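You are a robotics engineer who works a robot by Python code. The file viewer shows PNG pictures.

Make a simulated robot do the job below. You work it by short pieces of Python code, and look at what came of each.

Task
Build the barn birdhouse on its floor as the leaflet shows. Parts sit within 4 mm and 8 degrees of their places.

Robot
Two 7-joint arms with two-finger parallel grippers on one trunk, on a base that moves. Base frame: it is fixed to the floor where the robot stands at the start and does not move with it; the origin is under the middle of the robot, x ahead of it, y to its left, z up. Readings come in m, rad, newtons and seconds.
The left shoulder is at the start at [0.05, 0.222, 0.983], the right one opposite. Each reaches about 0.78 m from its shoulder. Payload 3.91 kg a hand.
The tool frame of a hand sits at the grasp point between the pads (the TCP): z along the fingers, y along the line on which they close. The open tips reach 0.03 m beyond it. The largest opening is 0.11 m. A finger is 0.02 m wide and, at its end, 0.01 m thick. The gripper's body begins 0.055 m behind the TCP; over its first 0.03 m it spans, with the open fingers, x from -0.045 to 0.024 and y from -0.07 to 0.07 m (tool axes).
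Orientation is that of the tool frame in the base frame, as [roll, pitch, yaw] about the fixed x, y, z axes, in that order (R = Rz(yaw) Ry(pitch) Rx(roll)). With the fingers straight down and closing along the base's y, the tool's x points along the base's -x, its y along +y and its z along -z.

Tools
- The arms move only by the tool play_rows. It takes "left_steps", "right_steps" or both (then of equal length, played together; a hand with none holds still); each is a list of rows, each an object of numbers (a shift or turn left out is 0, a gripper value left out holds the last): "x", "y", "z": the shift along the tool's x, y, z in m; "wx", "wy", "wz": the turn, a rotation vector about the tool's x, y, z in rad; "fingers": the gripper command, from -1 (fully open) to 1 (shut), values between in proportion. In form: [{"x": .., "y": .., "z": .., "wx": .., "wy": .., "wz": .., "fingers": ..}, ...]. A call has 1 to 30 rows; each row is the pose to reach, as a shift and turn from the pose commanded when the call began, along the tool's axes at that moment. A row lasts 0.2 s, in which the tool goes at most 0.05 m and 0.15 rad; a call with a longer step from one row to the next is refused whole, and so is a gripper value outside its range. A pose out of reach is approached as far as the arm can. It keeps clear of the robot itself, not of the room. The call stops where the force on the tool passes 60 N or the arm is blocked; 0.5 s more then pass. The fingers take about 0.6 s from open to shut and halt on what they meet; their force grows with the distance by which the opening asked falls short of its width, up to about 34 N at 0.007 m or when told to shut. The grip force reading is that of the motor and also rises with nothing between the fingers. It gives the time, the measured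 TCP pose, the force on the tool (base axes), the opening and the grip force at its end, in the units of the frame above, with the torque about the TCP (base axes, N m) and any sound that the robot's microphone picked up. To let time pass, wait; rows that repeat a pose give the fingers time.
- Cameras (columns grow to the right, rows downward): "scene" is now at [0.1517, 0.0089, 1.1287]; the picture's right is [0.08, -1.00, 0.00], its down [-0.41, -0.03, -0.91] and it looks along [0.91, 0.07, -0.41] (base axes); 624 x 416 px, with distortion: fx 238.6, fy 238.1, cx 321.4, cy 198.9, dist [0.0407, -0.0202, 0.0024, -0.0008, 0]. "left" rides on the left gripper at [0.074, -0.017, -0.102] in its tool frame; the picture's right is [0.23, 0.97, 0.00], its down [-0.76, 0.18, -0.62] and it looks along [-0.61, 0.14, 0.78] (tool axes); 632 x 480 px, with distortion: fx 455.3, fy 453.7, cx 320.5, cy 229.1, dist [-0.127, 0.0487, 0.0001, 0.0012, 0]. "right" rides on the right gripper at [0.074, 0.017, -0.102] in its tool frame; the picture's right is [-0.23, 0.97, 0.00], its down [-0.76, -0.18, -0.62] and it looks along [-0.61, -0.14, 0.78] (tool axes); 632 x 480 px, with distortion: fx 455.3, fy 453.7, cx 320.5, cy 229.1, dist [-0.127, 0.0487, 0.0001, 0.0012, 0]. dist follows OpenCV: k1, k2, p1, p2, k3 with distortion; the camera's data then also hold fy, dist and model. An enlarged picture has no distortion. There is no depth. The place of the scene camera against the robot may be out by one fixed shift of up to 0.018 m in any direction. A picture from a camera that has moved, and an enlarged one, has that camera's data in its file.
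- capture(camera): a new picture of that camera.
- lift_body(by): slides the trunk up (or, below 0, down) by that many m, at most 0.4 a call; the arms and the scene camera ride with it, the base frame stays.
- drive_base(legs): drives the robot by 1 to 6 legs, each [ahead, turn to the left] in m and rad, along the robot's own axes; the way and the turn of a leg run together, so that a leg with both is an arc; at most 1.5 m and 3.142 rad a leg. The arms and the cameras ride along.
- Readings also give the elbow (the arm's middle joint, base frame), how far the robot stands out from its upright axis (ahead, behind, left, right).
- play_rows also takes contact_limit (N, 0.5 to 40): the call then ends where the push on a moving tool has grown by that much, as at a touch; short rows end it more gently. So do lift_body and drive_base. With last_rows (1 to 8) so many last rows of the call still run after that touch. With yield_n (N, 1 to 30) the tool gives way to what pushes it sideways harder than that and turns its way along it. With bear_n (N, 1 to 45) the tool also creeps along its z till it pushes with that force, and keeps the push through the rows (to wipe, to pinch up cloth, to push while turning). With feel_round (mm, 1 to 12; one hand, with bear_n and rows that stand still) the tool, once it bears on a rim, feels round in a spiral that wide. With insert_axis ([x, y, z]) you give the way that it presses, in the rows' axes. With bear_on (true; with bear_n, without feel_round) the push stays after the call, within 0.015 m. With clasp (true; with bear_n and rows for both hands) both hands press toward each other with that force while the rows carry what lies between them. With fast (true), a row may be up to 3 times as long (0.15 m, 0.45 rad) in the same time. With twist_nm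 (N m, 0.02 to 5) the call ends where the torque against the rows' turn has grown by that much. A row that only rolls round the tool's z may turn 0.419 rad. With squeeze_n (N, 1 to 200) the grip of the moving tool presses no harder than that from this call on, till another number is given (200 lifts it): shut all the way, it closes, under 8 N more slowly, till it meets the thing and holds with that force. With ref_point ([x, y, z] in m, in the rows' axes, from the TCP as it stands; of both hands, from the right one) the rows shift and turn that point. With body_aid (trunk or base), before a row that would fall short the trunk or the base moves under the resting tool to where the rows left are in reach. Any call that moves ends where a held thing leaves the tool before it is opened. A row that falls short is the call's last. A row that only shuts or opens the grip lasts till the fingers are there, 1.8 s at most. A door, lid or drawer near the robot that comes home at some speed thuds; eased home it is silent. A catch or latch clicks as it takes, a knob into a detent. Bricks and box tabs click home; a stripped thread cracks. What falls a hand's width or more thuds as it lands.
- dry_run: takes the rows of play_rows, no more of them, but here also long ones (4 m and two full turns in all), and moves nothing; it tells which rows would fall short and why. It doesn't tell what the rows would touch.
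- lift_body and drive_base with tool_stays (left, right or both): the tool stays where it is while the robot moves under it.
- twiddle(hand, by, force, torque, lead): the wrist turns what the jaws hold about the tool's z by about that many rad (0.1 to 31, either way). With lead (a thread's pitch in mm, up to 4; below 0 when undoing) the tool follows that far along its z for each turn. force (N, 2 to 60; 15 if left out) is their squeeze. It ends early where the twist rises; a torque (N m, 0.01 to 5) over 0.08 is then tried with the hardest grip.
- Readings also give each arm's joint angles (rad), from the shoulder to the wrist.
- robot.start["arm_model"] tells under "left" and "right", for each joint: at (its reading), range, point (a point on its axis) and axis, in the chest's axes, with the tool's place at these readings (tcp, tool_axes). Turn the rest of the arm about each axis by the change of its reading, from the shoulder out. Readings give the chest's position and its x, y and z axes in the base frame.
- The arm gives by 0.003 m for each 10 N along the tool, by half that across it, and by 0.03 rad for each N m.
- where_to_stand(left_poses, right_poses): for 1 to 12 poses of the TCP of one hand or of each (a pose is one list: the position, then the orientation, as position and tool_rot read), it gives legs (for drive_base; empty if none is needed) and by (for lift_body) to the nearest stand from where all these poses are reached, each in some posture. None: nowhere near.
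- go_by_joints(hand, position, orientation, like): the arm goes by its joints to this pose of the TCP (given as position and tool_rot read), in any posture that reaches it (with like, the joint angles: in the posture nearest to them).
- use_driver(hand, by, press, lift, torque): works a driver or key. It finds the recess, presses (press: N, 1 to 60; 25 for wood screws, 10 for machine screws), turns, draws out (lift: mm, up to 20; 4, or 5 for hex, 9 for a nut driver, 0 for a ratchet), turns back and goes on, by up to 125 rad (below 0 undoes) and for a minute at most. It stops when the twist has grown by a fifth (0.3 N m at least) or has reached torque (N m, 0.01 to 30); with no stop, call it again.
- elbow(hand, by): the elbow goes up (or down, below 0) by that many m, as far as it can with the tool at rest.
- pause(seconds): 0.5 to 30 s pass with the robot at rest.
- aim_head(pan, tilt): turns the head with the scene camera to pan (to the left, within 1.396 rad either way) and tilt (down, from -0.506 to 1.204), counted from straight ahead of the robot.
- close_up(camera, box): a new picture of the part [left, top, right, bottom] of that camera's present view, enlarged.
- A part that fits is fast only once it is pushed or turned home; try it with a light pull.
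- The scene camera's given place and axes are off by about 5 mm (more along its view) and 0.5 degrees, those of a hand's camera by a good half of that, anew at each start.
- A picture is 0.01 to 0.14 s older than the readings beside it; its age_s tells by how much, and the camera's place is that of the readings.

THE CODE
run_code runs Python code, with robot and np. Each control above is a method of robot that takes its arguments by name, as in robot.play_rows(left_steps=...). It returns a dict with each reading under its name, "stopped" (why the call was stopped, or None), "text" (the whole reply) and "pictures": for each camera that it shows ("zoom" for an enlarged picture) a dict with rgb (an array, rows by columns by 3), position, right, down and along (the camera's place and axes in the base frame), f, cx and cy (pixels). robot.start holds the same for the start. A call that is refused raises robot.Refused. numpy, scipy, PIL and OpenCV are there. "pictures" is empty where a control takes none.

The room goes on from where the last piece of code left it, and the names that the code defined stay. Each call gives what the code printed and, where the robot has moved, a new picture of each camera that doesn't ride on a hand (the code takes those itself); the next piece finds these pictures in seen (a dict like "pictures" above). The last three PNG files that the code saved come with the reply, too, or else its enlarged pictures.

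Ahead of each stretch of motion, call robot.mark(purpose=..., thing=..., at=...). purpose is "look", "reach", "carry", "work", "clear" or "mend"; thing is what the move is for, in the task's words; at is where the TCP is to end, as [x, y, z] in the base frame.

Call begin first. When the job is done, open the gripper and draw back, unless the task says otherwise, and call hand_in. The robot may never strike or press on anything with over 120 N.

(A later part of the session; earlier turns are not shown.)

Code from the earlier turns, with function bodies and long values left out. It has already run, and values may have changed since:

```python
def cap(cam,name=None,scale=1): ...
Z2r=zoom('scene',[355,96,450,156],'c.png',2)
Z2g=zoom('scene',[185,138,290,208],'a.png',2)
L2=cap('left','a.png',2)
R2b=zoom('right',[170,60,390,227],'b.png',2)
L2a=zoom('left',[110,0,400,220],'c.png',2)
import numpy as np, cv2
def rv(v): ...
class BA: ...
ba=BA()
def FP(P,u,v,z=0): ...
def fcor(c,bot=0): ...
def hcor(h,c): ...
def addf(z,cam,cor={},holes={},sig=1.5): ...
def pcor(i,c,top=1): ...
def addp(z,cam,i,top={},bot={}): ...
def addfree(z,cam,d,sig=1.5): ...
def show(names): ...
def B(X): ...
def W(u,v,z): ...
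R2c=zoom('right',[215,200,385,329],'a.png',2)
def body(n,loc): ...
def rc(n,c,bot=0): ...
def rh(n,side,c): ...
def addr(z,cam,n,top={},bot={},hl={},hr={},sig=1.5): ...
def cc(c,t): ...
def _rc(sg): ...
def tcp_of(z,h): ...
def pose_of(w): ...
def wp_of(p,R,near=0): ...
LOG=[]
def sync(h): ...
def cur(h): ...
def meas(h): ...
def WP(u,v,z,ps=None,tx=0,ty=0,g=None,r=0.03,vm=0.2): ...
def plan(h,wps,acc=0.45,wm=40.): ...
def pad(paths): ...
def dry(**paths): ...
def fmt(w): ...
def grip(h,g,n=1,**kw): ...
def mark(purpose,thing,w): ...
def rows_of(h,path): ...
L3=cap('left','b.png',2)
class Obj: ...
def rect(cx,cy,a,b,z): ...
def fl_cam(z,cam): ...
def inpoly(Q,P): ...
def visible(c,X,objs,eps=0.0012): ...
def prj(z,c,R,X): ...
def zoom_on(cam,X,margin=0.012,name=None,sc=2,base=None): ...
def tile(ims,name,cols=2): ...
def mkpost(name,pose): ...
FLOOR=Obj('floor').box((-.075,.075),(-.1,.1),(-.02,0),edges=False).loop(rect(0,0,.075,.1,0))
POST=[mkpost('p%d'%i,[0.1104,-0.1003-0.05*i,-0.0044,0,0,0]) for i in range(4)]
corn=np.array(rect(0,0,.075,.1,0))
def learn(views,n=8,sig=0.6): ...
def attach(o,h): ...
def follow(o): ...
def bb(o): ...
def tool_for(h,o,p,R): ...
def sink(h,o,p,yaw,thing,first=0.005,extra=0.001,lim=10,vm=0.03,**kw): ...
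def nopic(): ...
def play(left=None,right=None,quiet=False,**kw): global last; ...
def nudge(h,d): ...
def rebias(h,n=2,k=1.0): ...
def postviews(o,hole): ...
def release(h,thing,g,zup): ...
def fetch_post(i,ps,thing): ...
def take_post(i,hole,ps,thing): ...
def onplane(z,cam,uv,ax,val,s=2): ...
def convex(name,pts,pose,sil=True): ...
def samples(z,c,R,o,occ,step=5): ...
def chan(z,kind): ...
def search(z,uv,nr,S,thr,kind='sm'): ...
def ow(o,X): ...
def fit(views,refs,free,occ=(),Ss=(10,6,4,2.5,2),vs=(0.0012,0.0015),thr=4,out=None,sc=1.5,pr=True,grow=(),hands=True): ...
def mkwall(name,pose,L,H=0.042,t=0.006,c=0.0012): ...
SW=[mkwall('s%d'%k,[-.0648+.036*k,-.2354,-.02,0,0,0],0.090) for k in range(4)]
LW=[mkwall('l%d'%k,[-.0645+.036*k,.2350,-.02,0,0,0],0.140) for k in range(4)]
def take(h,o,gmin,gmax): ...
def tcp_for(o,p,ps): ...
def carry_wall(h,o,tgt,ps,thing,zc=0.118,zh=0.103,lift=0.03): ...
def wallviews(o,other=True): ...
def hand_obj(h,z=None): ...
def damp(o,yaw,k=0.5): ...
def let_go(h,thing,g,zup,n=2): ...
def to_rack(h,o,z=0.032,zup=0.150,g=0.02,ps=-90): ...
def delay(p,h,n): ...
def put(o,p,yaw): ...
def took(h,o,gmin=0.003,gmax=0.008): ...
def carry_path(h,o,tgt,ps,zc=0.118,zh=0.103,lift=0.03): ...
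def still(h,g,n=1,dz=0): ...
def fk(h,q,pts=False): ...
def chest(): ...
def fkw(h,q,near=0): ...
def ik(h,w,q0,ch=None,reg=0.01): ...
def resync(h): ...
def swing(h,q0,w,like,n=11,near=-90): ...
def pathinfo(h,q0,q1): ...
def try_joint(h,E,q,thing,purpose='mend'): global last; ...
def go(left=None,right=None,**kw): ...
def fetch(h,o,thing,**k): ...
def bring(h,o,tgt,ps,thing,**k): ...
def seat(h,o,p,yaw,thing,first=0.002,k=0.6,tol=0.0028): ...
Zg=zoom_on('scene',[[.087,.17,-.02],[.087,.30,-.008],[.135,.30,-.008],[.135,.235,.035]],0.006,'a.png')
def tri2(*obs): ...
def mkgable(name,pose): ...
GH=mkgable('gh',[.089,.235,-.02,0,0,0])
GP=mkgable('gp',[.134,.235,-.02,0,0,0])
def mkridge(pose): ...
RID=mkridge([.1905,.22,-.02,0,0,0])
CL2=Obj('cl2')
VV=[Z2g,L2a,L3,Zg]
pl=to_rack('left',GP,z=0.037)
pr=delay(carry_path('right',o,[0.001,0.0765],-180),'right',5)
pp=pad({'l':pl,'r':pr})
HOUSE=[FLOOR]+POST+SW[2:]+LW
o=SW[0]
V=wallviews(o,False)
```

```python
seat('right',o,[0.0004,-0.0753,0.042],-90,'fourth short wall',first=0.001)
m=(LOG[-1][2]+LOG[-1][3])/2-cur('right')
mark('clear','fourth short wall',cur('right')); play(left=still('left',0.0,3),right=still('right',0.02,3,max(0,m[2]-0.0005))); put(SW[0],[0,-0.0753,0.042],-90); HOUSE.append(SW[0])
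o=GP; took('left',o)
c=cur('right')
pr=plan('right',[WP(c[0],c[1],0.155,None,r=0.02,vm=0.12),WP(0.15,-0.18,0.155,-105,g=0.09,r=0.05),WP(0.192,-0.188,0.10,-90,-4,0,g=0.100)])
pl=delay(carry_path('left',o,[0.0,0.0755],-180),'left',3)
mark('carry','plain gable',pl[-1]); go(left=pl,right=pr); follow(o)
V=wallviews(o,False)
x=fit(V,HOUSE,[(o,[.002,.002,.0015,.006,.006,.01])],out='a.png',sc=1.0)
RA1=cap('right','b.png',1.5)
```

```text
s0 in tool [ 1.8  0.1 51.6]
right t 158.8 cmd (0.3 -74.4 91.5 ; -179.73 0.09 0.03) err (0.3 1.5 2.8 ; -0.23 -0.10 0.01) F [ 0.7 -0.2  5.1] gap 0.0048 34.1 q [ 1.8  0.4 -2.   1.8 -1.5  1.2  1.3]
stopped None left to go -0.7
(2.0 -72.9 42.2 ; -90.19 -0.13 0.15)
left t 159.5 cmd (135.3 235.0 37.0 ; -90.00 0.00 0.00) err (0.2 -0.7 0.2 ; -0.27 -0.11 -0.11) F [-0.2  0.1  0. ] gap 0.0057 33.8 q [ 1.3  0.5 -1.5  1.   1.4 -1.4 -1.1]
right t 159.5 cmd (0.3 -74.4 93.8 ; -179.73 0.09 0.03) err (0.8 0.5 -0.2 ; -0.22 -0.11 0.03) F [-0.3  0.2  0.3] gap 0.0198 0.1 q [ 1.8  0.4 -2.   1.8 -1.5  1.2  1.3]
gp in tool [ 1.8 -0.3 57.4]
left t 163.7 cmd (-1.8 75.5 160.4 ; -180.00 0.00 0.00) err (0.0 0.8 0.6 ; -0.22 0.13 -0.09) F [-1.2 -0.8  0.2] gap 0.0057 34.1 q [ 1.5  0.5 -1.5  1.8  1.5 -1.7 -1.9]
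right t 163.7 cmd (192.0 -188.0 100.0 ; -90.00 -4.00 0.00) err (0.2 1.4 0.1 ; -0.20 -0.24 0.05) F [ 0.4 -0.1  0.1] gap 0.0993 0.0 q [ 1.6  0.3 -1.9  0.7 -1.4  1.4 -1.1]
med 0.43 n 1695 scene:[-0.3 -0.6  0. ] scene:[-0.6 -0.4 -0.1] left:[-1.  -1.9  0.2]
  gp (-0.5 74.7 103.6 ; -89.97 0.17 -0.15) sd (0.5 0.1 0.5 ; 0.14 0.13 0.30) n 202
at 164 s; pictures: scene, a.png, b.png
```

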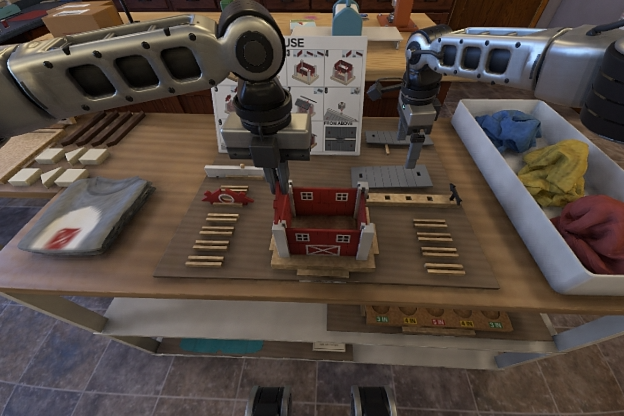

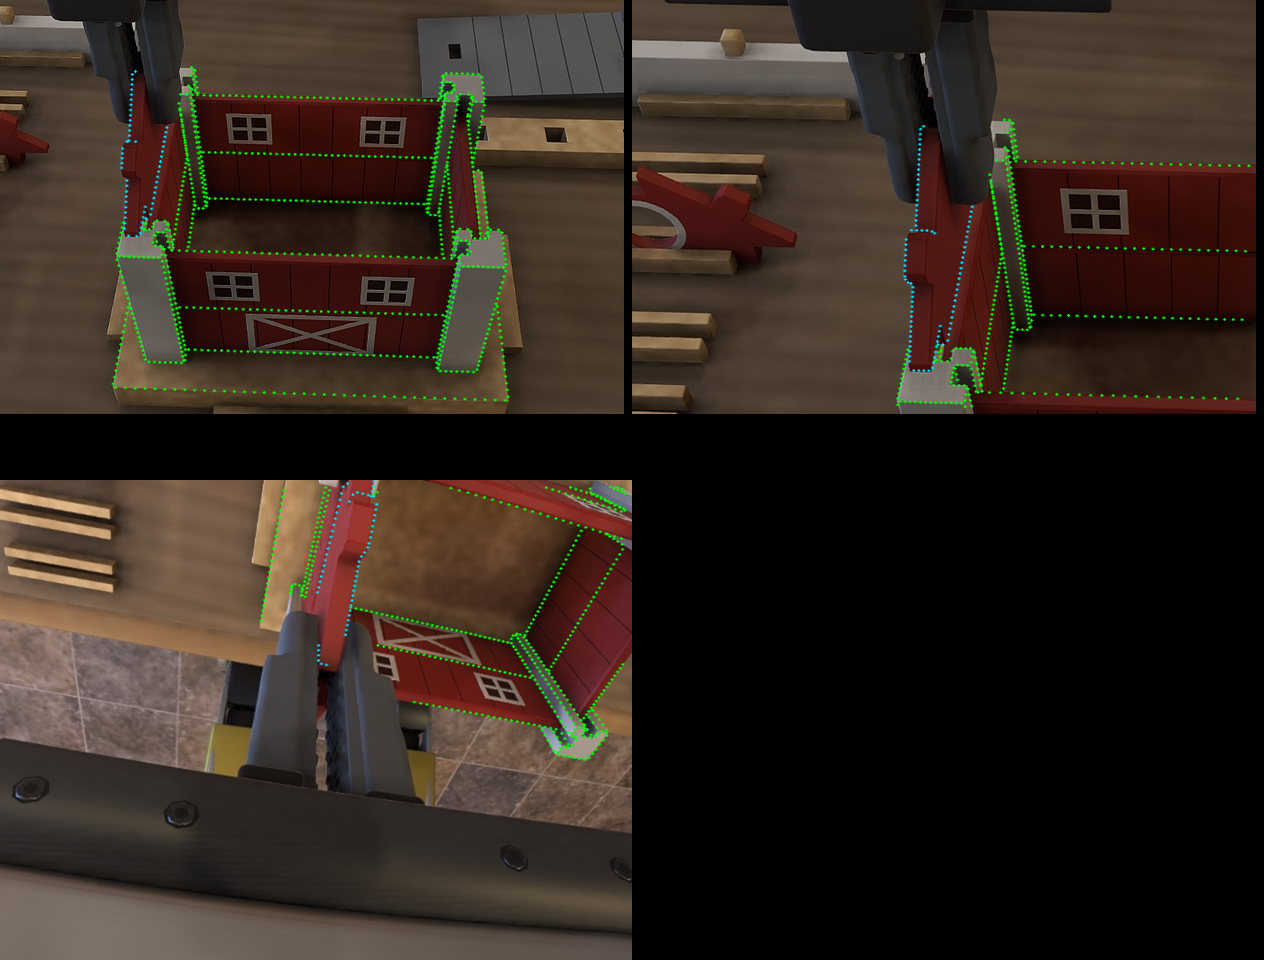

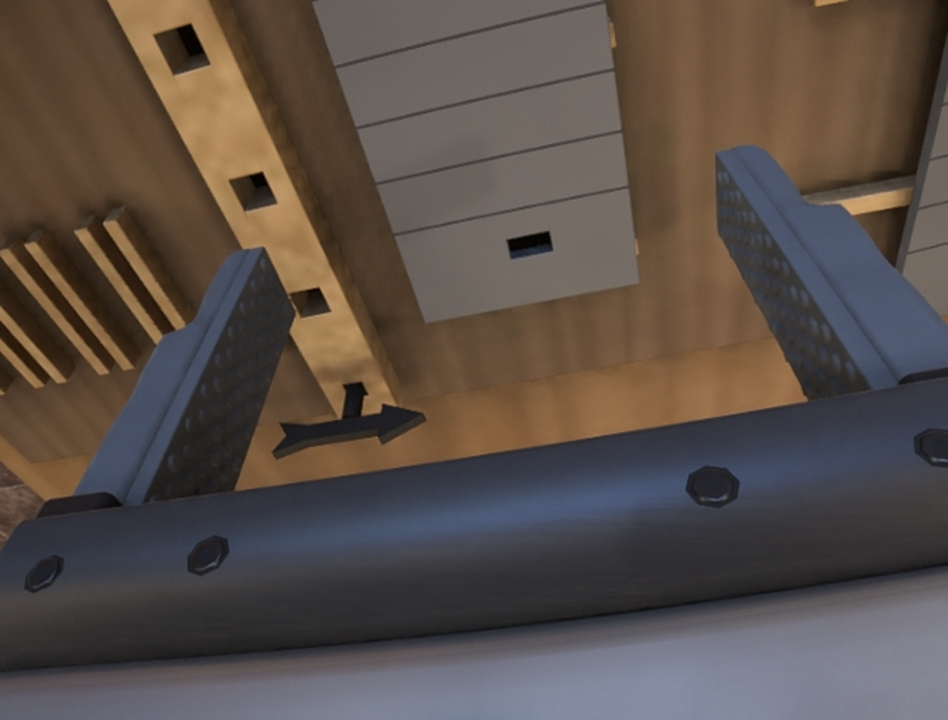

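```python
seat('left',o,[0.0001,0.0752,0.084],-90,'plain gable')
let_go('left','plain gable',0.02,0.19); put(GP,[0,0.0752,0.084],-90); HOUSE.append(GP)
o=GH; fetch('left',o,'gable with the hole',z=0.037,zup=0.19)
# the plain gable now stands 0.138 high: pass above it
c=cur('left'); a=tcp_for(o,[0,-0.075,0.152],0); b=tcp_for(o,[0,-0.075,0.103],0)
p=plan('left',[WP(c[0],c[1],c[2]+0.04,None,r=0.015,vm=0.07),WP(0.07,0.21,a[2]+0.003,-65,r=0.035),WP(*a,0,r=0.03),WP(*b,0,vm=0.07)])
for w in p: print(fmt(w))
nopic()
```

```text
gp in tool [ 0.   2.2 57.2]
left t 165.2 cmd (-1.1 76.1 137.8 ; -180.03 -0.10 0.09) err (0.2 -0.6 3.3 ; 0.03 0.06 -0.06) F [-0.4  0.2  6.8] gap 0.0057 34.0 q [ 1.4  0.5 -1.5  1.8  1.5 -1.6 -1.9]
stopped None left to go 0.7
(-1.1 74.1 84.3 ; -89.77 0.08 -0.01)
left t 170.0 cmd (90.3 235.0 37.0 ; -90.00 0.00 0.00) err (1.4 -0.3 0.1 ; -0.38 -0.35 0.26) F [ 0.8 -0.1  0.1] gap 0.0205 0.1 q [ 1.3  0.7 -1.5  1.3  1.4 -1.4 -0.9]
[0.7331, 0.5796, 1.0465] 1.1147
left t 170.6 cmd (90.3 235.0 37.0 ; -90.00 0.00 0.00) err (1.0 -0.4 0.2 ; -0.36 -0.34 0.34) F [-1.3 -0.7  1.5] gap 0.0058 33.8 q [ 1.3  0.7 -1.5  1.3  1.4 -1.4 -0.9]
gh in tool [ 0.   0.  57.7]
(90.3 235.0 45.2 ; -90.00 0.00 0.00)
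(90.3 235.0 58.9 ; -90.00 0.00 0.00)
(89.7 234.3 77.0 ; -89.32 0.00 0.00)
(85.4 228.9 110.1 ; -83.90 0.00 0.00)
(79.7 221.9 148.2 ; -76.89 0.00 0.00)
(73.9 214.4 186.1 ; -69.80 0.00 0.00)
(66.6 194.6 209.2 ; -61.97 0.00 0.00)
(58.3 162.4 212.2 ; -54.14 0.00 0.00)
(49.9 128.1 211.9 ; -46.32 0.00 0.00)
(41.5 93.8 211.5 ; -38.49 0.00 0.00)
(33.1 59.5 211.2 ; -30.67 0.00 0.00)
(24.6 25.2 210.8 ; -22.84 0.00 0.00)
(16.2 -9.2 210.4 ; -15.02 0.00 0.00)
(7.8 -43.5 210.1 ; -7.19 0.00 0.00)
(1.3 -69.7 199.9 ; -1.20 0.00 0.00)
(0.1 -74.9 182.7 ; -0.02 0.00 0.00)
(0.0 -75.0 169.0 ; 0.00 0.00 0.00)
(0.0 -75.0 160.7 ; 0.00 0.00 0.00)
at 171 s; pictures: scene, a.png
```

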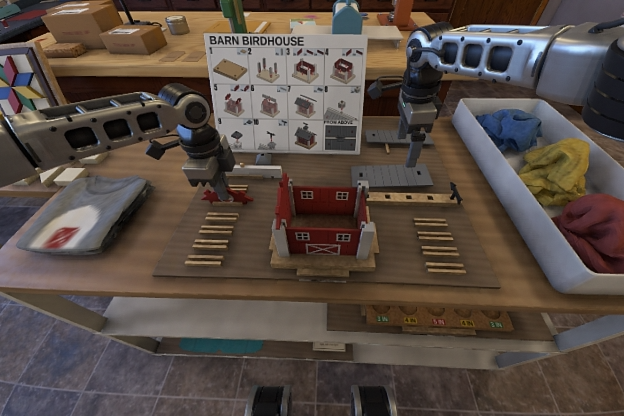

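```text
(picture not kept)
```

```python
mark('carry','gable with the hole',p[-1]); go(left=p); follow(o)
V=wallviews(o,False)
x=fit(V,HOUSE,[(o,[.002,.002,.0015,.006,.006,.01])],out='a.png',sc=1.0)
```

```text
left t 174.6 cmd (0.0 -75.0 160.7 ; 0.00 0.00 0.00) err (0.4 0.1 0.2 ; -0.48 -0.24 0.03) F [ 0.1  0.3 -0.5] gap 0.0058 33.9 q [ 1.5 -0.  -1.5  1.4  1.5 -1.6  1.3]
med 0.46 n 1668 scene:[-0.8  0.1  0.6] scene:[ 0.7 -0.9 -0.8] left:[-1.8 -0.6 -0.4]
  gh (-0.1 -76.1 104.7 ; 89.58 -0.26 -0.04) sd (0.4 0.1 0.5 ; 0.14 0.13 0.31) n 199
at 175 s; pictures: scene, a.png
```

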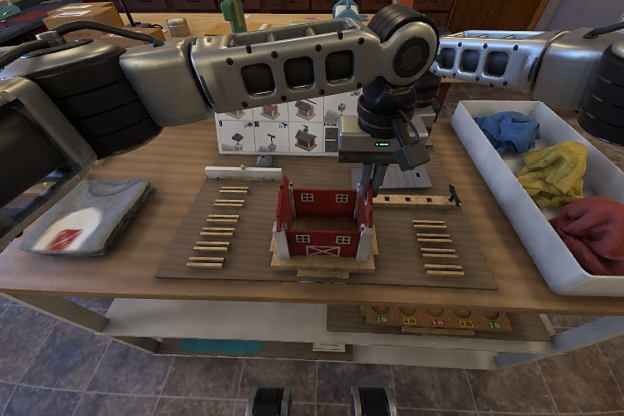

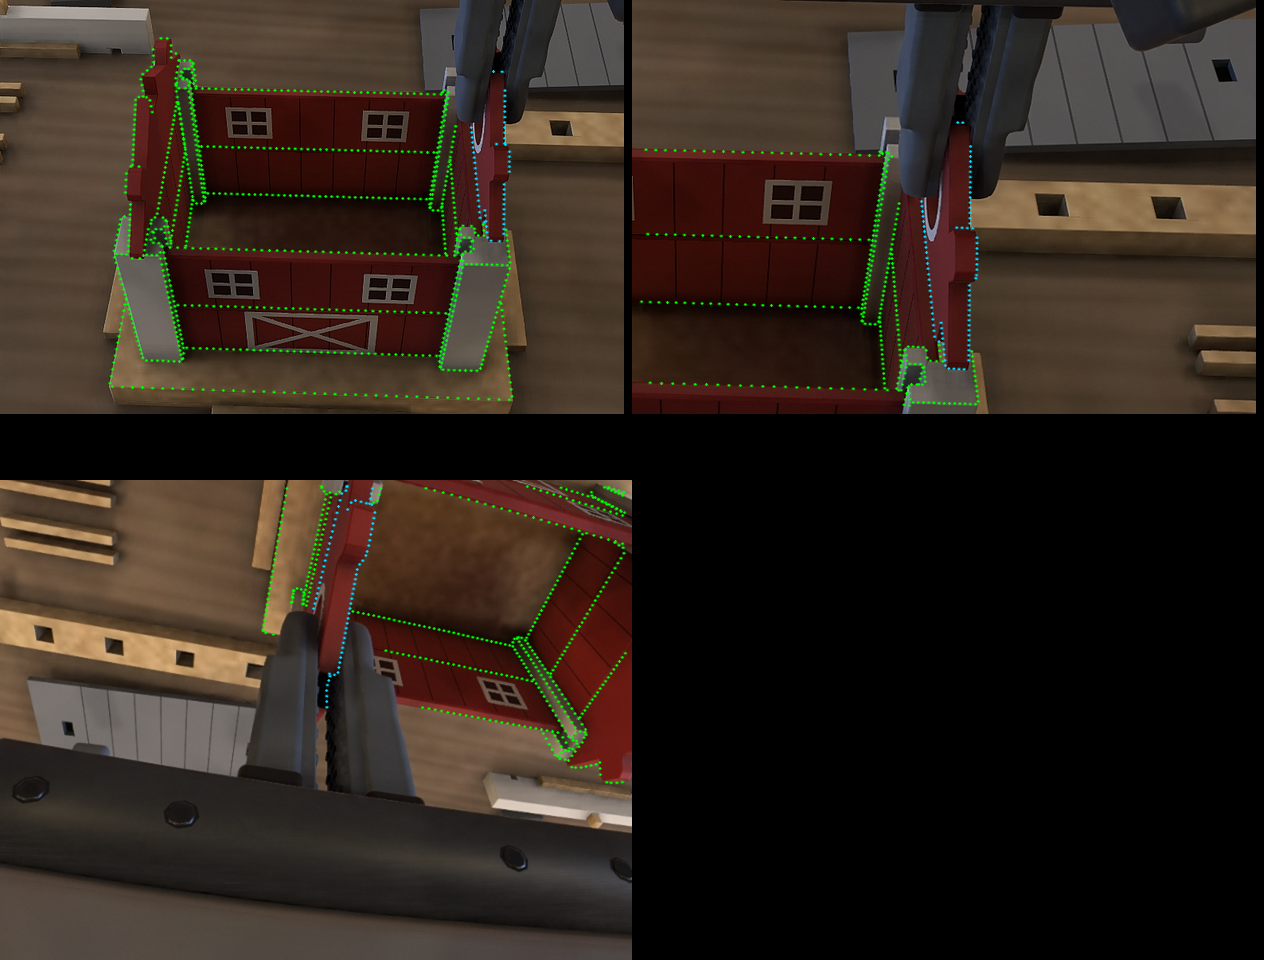

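```python
seat('left',o,[0.0001,-0.0753,0.084],90,'gable with the hole')
let_go('left','gable with the hole',0.02,0.19); put(GH,[0,-0.0753,0.084],90); HOUSE.append(GH)
o=RID
p=to_rack('left',o,z=0.0245,zup=0.19,g=0.026); mark('reach','ridge beam',p[-1]); go(left=p)
V=[zoom_on('scene',np.vstack([corn,bb(GH),bb(GP)]),0.006),dict(cap('left'),cam='left')]
x=fit(V,[q for q in HOUSE if q not in (GH,GP)]+[RID],[(q,[.001,.001,.001,.01,.005,.01]) for q in (GH,GP)],occ=[CL2],out='a.png',sc=1.1)
```

```text
gh in tool [ 0.9 -0.5 56.2]
left t 175.9 cmd (0.3 -74.3 137.1 ; 0.42 0.16 0.03) err (0.4 -1.2 4.1 ; -0.22 -0.23 -0.14) F [-0.4  0.1  4.8] gap 0.0058 33.6 q [ 1.5 -0.  -1.5  1.4  1.4 -1.6  1.4]
stopped None left to go 0.4
(0.1 -76.3 84.4 ; 90.31 0.03 -0.22)
left t 180.9 cmd (190.5 220.2 24.5 ; -90.00 0.00 0.00) err (0.3 0.0 1.5 ; -0.16 -0.13 0.07) F [-0.7 -0.2 -0.3] gap 0.0254 0.1 q [ 1.3  0.1 -1.5  0.2  1.5 -1.3 -1.4]
med 0.35 n 981 scene:[-0.8 -0.4  0.2] left:[-0.   0.1 -0.9]
  gh (0.1 -75.8 83.8 ; 90.22 -0.51 0.09) sd (0.7 0.2 0.7 ; 0.17 0.25 0.25) n 84
  gp (0.1 74.5 83.6 ; -89.95 0.05 0.04) sd (0.7 0.3 0.7 ; 0.21 0.37 0.25) n 57
at 181 s; pictures: scene, a.png
```

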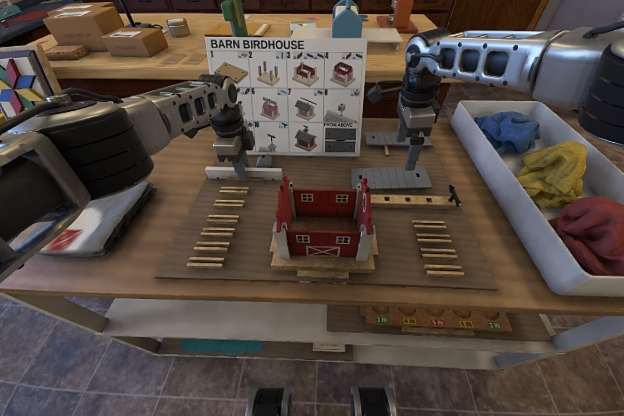

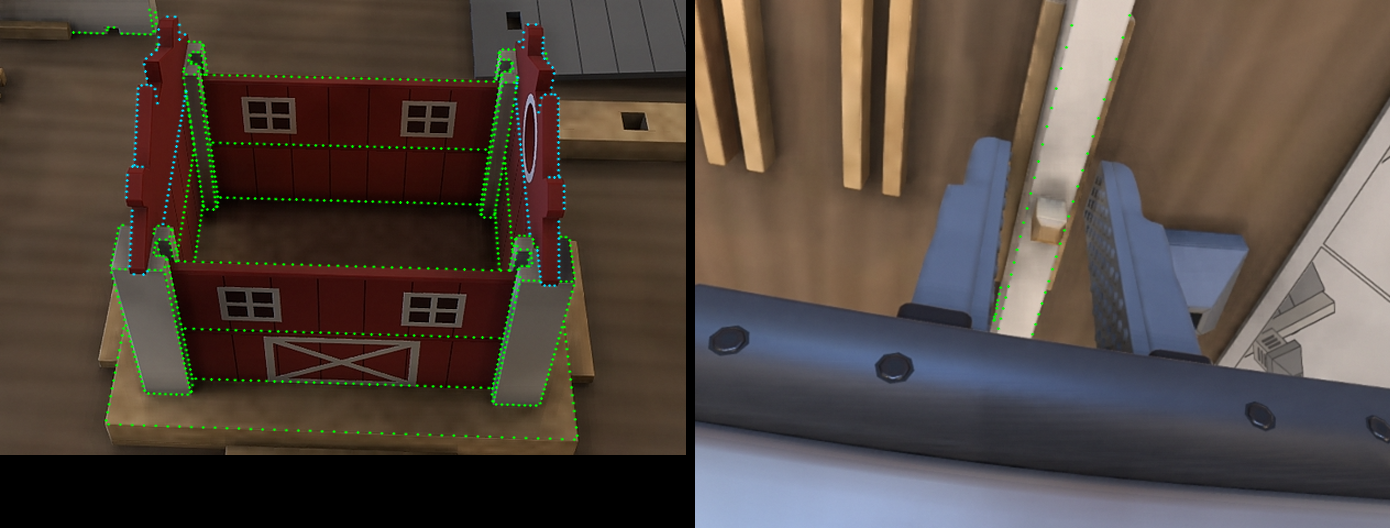

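```python
grip('left',0.0); took('left',o,0.009,0.014)
c=cur('left'); a=tcp_for(o,[0,0,0.156],-90); b=tcp_for(o,[0,0,0.143],-90)
p=plan('left',[WP(c[0],c[1],c[2]+0.04,None,r=0.015,vm=0.07),WP(0.15,0.20,a[2]+0.003,-90,r=0.04),WP(*a,-90,r=0.012),WP(*b,-90,vm=0.05)])
mark('carry','ridge beam',p[-1]); go(left=p); follow(o)
G=[GH,GP]
V=[zoom_on('scene',np.vstack([corn,bb(GH),bb(GP),bb(o)]),0.006),zoom_on('scene',bb(GP)[bb(GP)[:,2]>.11],0.02),zoom_on('scene',bb(GH)[bb(GH)[:,2]>.11],0.02),dict(cap('left'),cam='left')]
x=fit(V,[q for q in HOUSE if q not in G],[(o,[.002,.002,.0015,.006,.006,.01])]+[(q,[.0005,.0005,.0003,.01,.003,.005]) for q in G],out='a.png',sc=1.2)
```

```text
left t 181.4 cmd (190.5 220.2 24.5 ; -90.00 0.00 0.00) err (0.3 0.1 1.3 ; -0.17 -0.11 0.06) F [0.1 0.4 0.6] gap 0.011 33.3 q [ 1.3  0.1 -1.5  0.2  1.5 -1.3 -1.5]
ridge in tool [-0.2  0.2 45.9]
left t 184.8 cmd (0.0 0.2 188.9 ; -90.00 0.00 0.00) err (0.3 -0.6 -1.1 ; -0.14 -0.15 0.00) F [-0.1  0.3 -1.2] gap 0.011 34.0 q [ 1.5  0.2 -1.4  1.6  1.5 -1.7 -0.2]
med 0.4 n 2128 scene:[-0.5 -0.2  0.6] scene:[-0.2  0.1  0.6] scene:[ 0.7 -0.7 -0. ] left:[-0.8  0.5  0.2]
  ridge (0.0 -0.7 144.5 ; -0.23 -0.21 0.51) sd (0.2 0.1 0.2 ; 0.18 0.18 0.16) n 397
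  gh (0.3 -75.8 83.8 ; 90.28 -0.57 0.12) sd (0.2 0.1 0.2 ; 0.11 0.15 0.16) n 184
  gp (0.4 74.7 83.7 ; -89.97 0.22 0.07) sd (0.3 0.1 0.3 ; 0.12 0.15 0.16) n 138
at 185 s; pictures: scene, a.png
```

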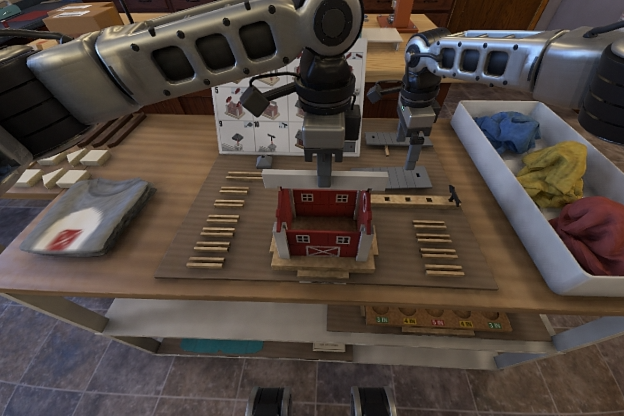

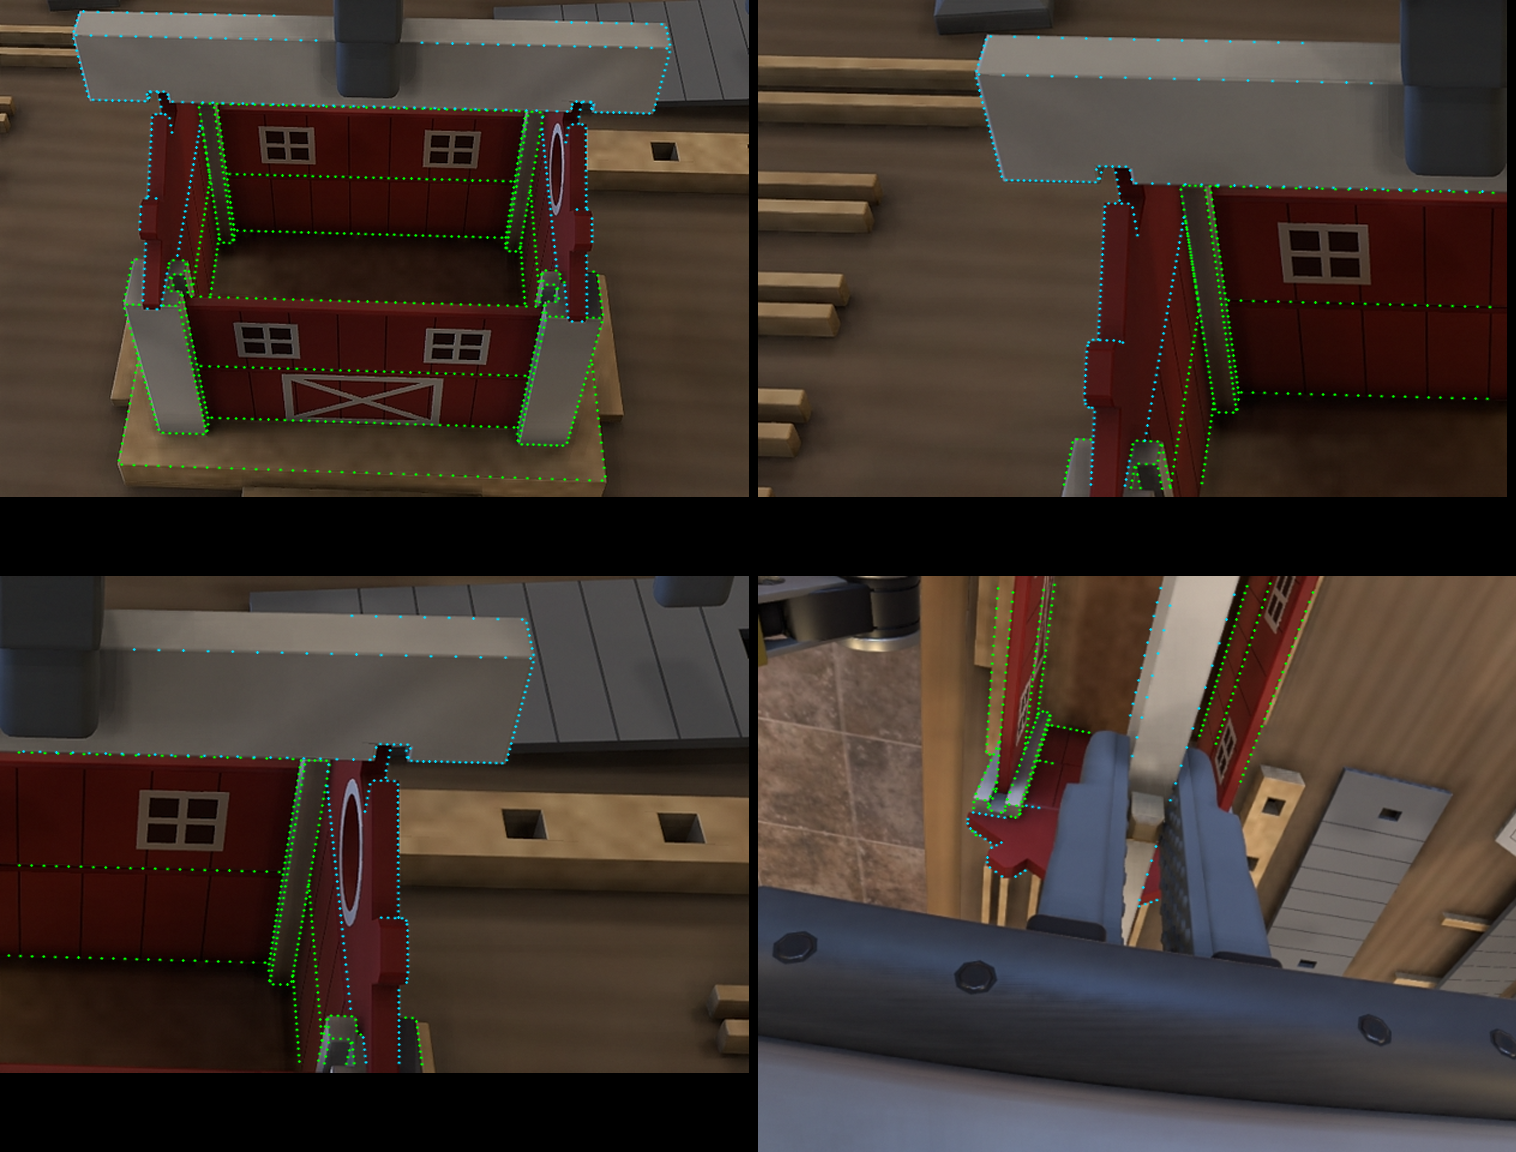

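```python
attach(o,'left'); damp(o,0,0.6)
r=sink('left',o,[0.0002,-0.0004,0.1215],0,'ridge beam',first=0.002,extra=0.003,lim=7,vm=0.02)
follow(o); print(fmt(o.wp()))
V=[zoom_on('scene',np.vstack([corn,bb(GH),bb(GP),bb(o)]),0.006),dict(cap('left'),cam='left')]
x=fit(V,[q for q in HOUSE if q not in G],[(o,[.002,.002,.0015,.006,.006,.01])]+[(q,[.0005,.0005,.0003,.01,.003,.005]) for q in G],out='a.png',sc=1.2)
```

```text
ridge in tool [ 0.2 -0.9 42.8]
["stopped in row 7 (left hand): the force on the tool changed by as much as was asked; the commanded pose now lies on the row's line, as far along as the tool got"]
left t 186.9 cmd (-0.1 0.5 168.4 ; -89.77 0.13 -0.30) err (0.7 -0.6 -0.0 ; -0.12 -0.62 -0.13) F [-0.2 -0.8 -0.1] gap 0.011 33.5 q [ 1.5  0.2 -1.5  1.6  1.5 -1.7 -0.2]
stopped stopped in row 7 (left hand): the force on the tool changed by as much as was asked; the commanded pose now lies on the row's line, as far along as the tool got left to go 3.4
(-0.1 0.2 126.5 ; 0.15 -0.54 0.17)
med 0.42 n 1229 scene:[-0.7 -0.4  0.4] left:[-1.  -0.9 -1.1]
  ridge (-1.0 -0.5 125.5 ; -1.16 0.19 0.40) sd (0.2 0.2 0.3 ; 0.26 0.26 0.22) n 182
  gh (0.6 -75.9 83.7 ; 90.16 0.13 0.12) sd (0.2 0.2 0.2 ; 0.18 0.29 0.16) n 91
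  gp (0.3 74.7 83.7 ; -89.92 0.30 0.07) sd (0.4 0.2 0.3 ; 0.22 0.30 0.17) n 53
at 187 s; pictures: scene, a.png
```

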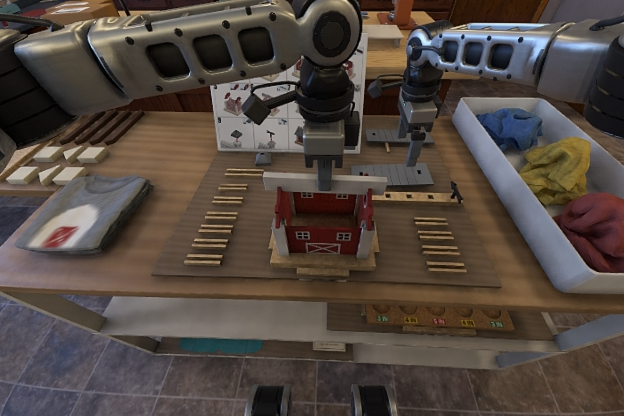

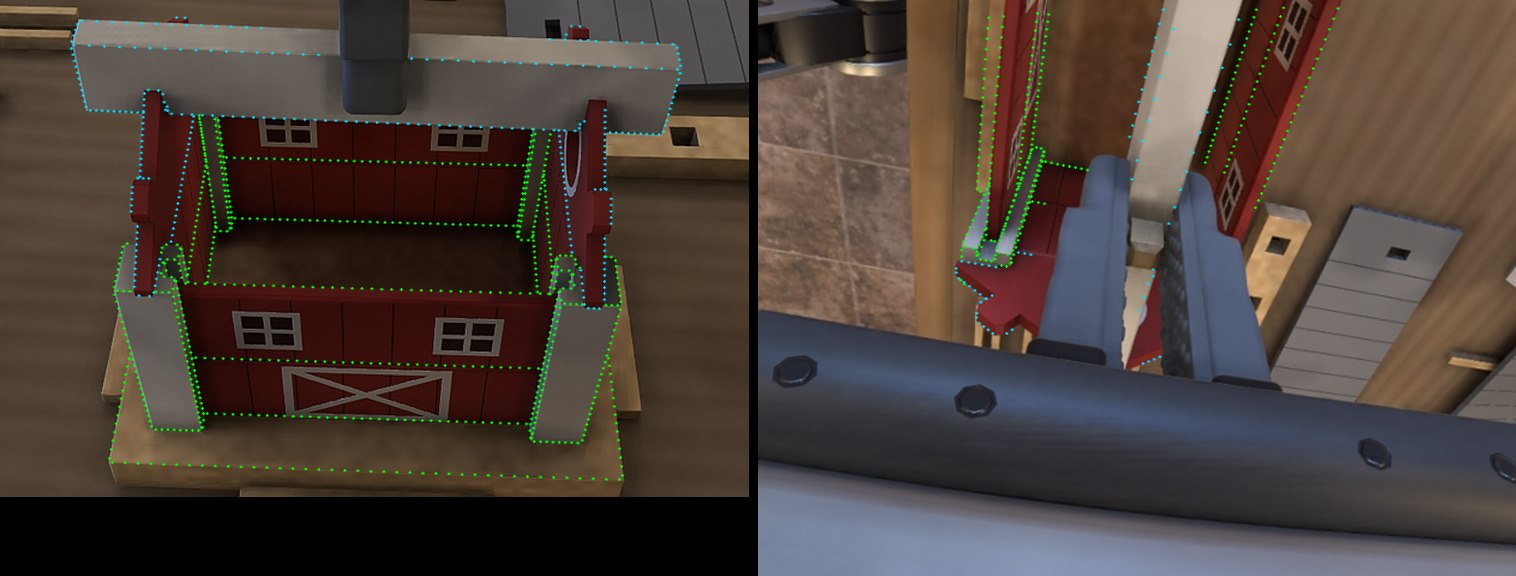

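```python
V=[zoom_on('scene',np.vstack([corn,bb(GH),bb(GP),bb(o)]),0.006),zoom_on('scene',[[0,.075,.13]],0.018),zoom_on('scene',[[0,-.075,.13]],0.018),dict(cap('left'),cam='left')]
o.R=rv([np.radians(1.2),0,0]); o.p=np.array([0,-0.0005,0.1245])
x=fit(V,[q for q in HOUSE if q not in G],[(o,[.0005,.002,.002,.03,.004,.004])]+[(q,[.0005,.0007,.0003,.02,.003,.005]) for q in G])
tile([cv2.resize(v['rgb'],None,fx=1.25,fy=1.25,interpolation=cv2.INTER_CUBIC) for v in V[1:3]],'a.png')
```

```text
med 0.4 n 1849 scene:[-0.6 -0.5  0.3] scene:[ 0.5 -0.5 -0. ] scene:[ 0.5 -0.6 -0.4] left:[-1.1 -0.8 -1.1]
  ridge (-0.4 -0.8 124.9 ; 0.05 1.61 0.26) sd (0.2 0.1 0.2 ; 0.16 0.18 0.14) n 370
  gh (0.6 -76.0 83.5 ; 89.91 0.51 0.12) sd (0.2 0.1 0.2 ; 0.11 0.19 0.13) n 168
  gp (0.1 74.7 83.6 ; -89.83 0.32 0.06) sd (0.3 0.1 0.3 ; 0.14 0.16 0.15) n 113
at 187 s; pictures: a.png
```

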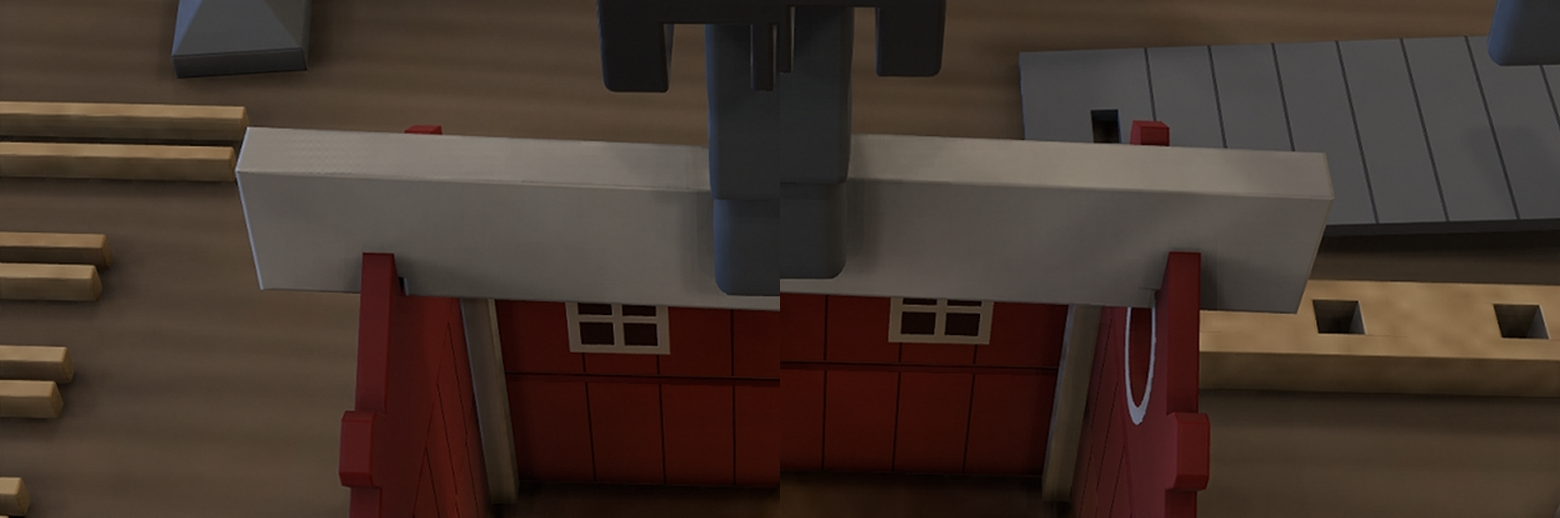

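```python
c=cur('left'); a=c+[0.0003,0.0010,0.0003,0,0,0]; b=a+[0,0,-0.007,0,0,0]
mark('carry','ridge beam',b)
p=np.vstack([[np.r_[a,0.0]]*2,plan('left',[WP(*a,r=0.0001,vm=0.012),WP(*b,vm=0.012)])[1:]])
r=play(left=p,contact_limit=10)
V=[zoom_on('scene',np.vstack([corn,bb(GH),bb(GP),bb(o)]),0.006),zoom_on('scene',[[0,.075,.13]],0.018),zoom_on('scene',[[0,-.075,.13]],0.018),dict(cap('left'),cam='left')]
o.R=rv([np.radians(0.5),0,0]); o.p=np.array([0,0,0.1225])
x=fit(V,[q for q in HOUSE if q not in G],[(o,[.0005,.002,.002,.03,.004,.004])]+[(q,[.0005,.0007,.0003,.02,.003,.005]) for q in G])
tile([cv2.resize(v['rgb'],None,fx=1.25,fy=1.25,interpolation=cv2.INTER_CUBIC) for v in V[1:3]],'a.png')
```

```text
left t 188.1 cmd (0.2 1.5 161.7 ; -89.77 0.13 -0.30) err (0.2 -1.2 5.0 ; -0.06 -0.91 -0.09) F [-0.1  0.2  6.7] gap 0.011 34.2 q [ 1.5  0.2 -1.5  1.6  1.5 -1.6 -0.2]
med 0.37 n 1787 scene:[-0.2  0.1 -0.1] scene:[ 0.1 -0.3  0.1] scene:[ 0.6 -0.2 -0.7] left:[-0.8 -0.3 -1. ]
  ridge (-0.1 -0.6 122.1 ; 0.02 -0.00 0.17) sd (0.2 0.1 0.2 ; 0.16 0.18 0.14) n 366
  gh (0.4 -75.9 83.1 ; 89.89 0.17 0.12) sd (0.2 0.3 0.2 ; 0.14 0.35 0.13) n 128
  gp (-0.1 74.7 83.5 ; -89.78 0.31 0.07) sd (0.3 0.1 0.3 ; 0.11 0.16 0.14) n 127
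at 188 s; pictures: scene, a.png
```

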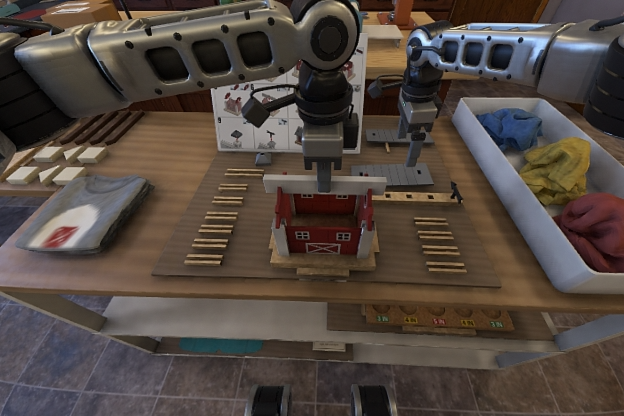

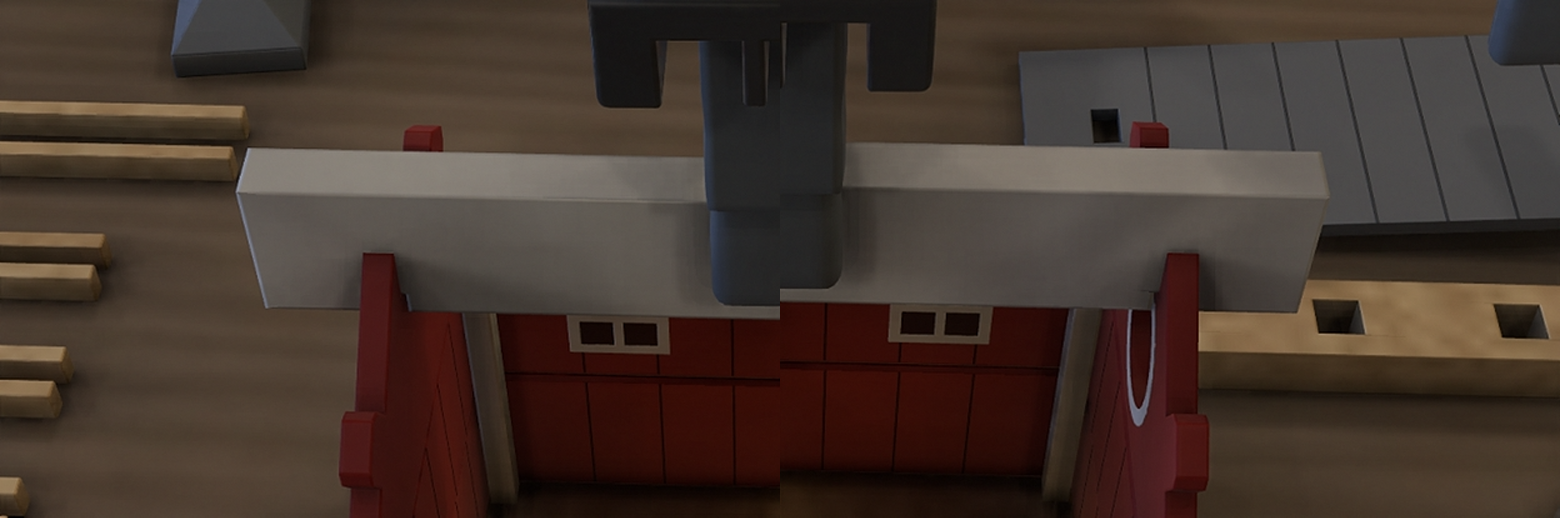

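```python
HOUSE.append(RID)
def mkroof(name,pose,w=0.0407,t=0.005):
    o=Obj(name,pose).box((-w,w),(-.1,.1),(-t,0))
    for s in (1,-1): o.loop(rect(0.0047,s*0.075,0.0076,0.0043,0))
    o.cen=np.array([0,0,0]); o.t=t; return o
RA=mkroof('ra',list(ba.P['roofA'])); RB=mkroof('rb',list(ba.P['roofB']))
VR=[zoom_on('scene',bb(RA),0.006),zoom_on('scene',bb(RB),0.006),zoom_on('right',[[.15,-.19,-.01],[.235,-.19,-.01],[.15,-.27,0],[.235,-.27,0]],0.006)]
for z_,c_ in ((R2b,'right'),(R2c,'right'),(Z2r,'scene')): z_['cam']=c_
x=fit(VR+[R2c,Z2r],[],[(q,[.001,.001,.001,.01,.02,.01]) for q in (RA,RB)],vs=(0.0007,0.001),out='a.png',sc=1.0,grow=[[RA,RB]])
```

```text
med 0.13 n 655 scene:[ 0.1 -0.1 -0.1] scene:[ 0.  -0.   0.2] right:[ 0.2  0.7 -0.5] right:[ 0.1 -0.3  0. ] scene:[-0.3 -0.2 -0. ]
  ra (191.7 -168.3 -8.0 ; -0.01 -4.20 0.06) sd (0.5 0.4 0.5 ; 0.10 0.11 0.16) n 298
  rb (377.7 -222.0 -11.2 ; -1.28 0.10 7.42) sd (0.7 0.5 0.6 ; 0.15 0.12 0.12) n 357
grow [ 0.21  0.18 -0.18]
at 188 s; pictures: a.png
```

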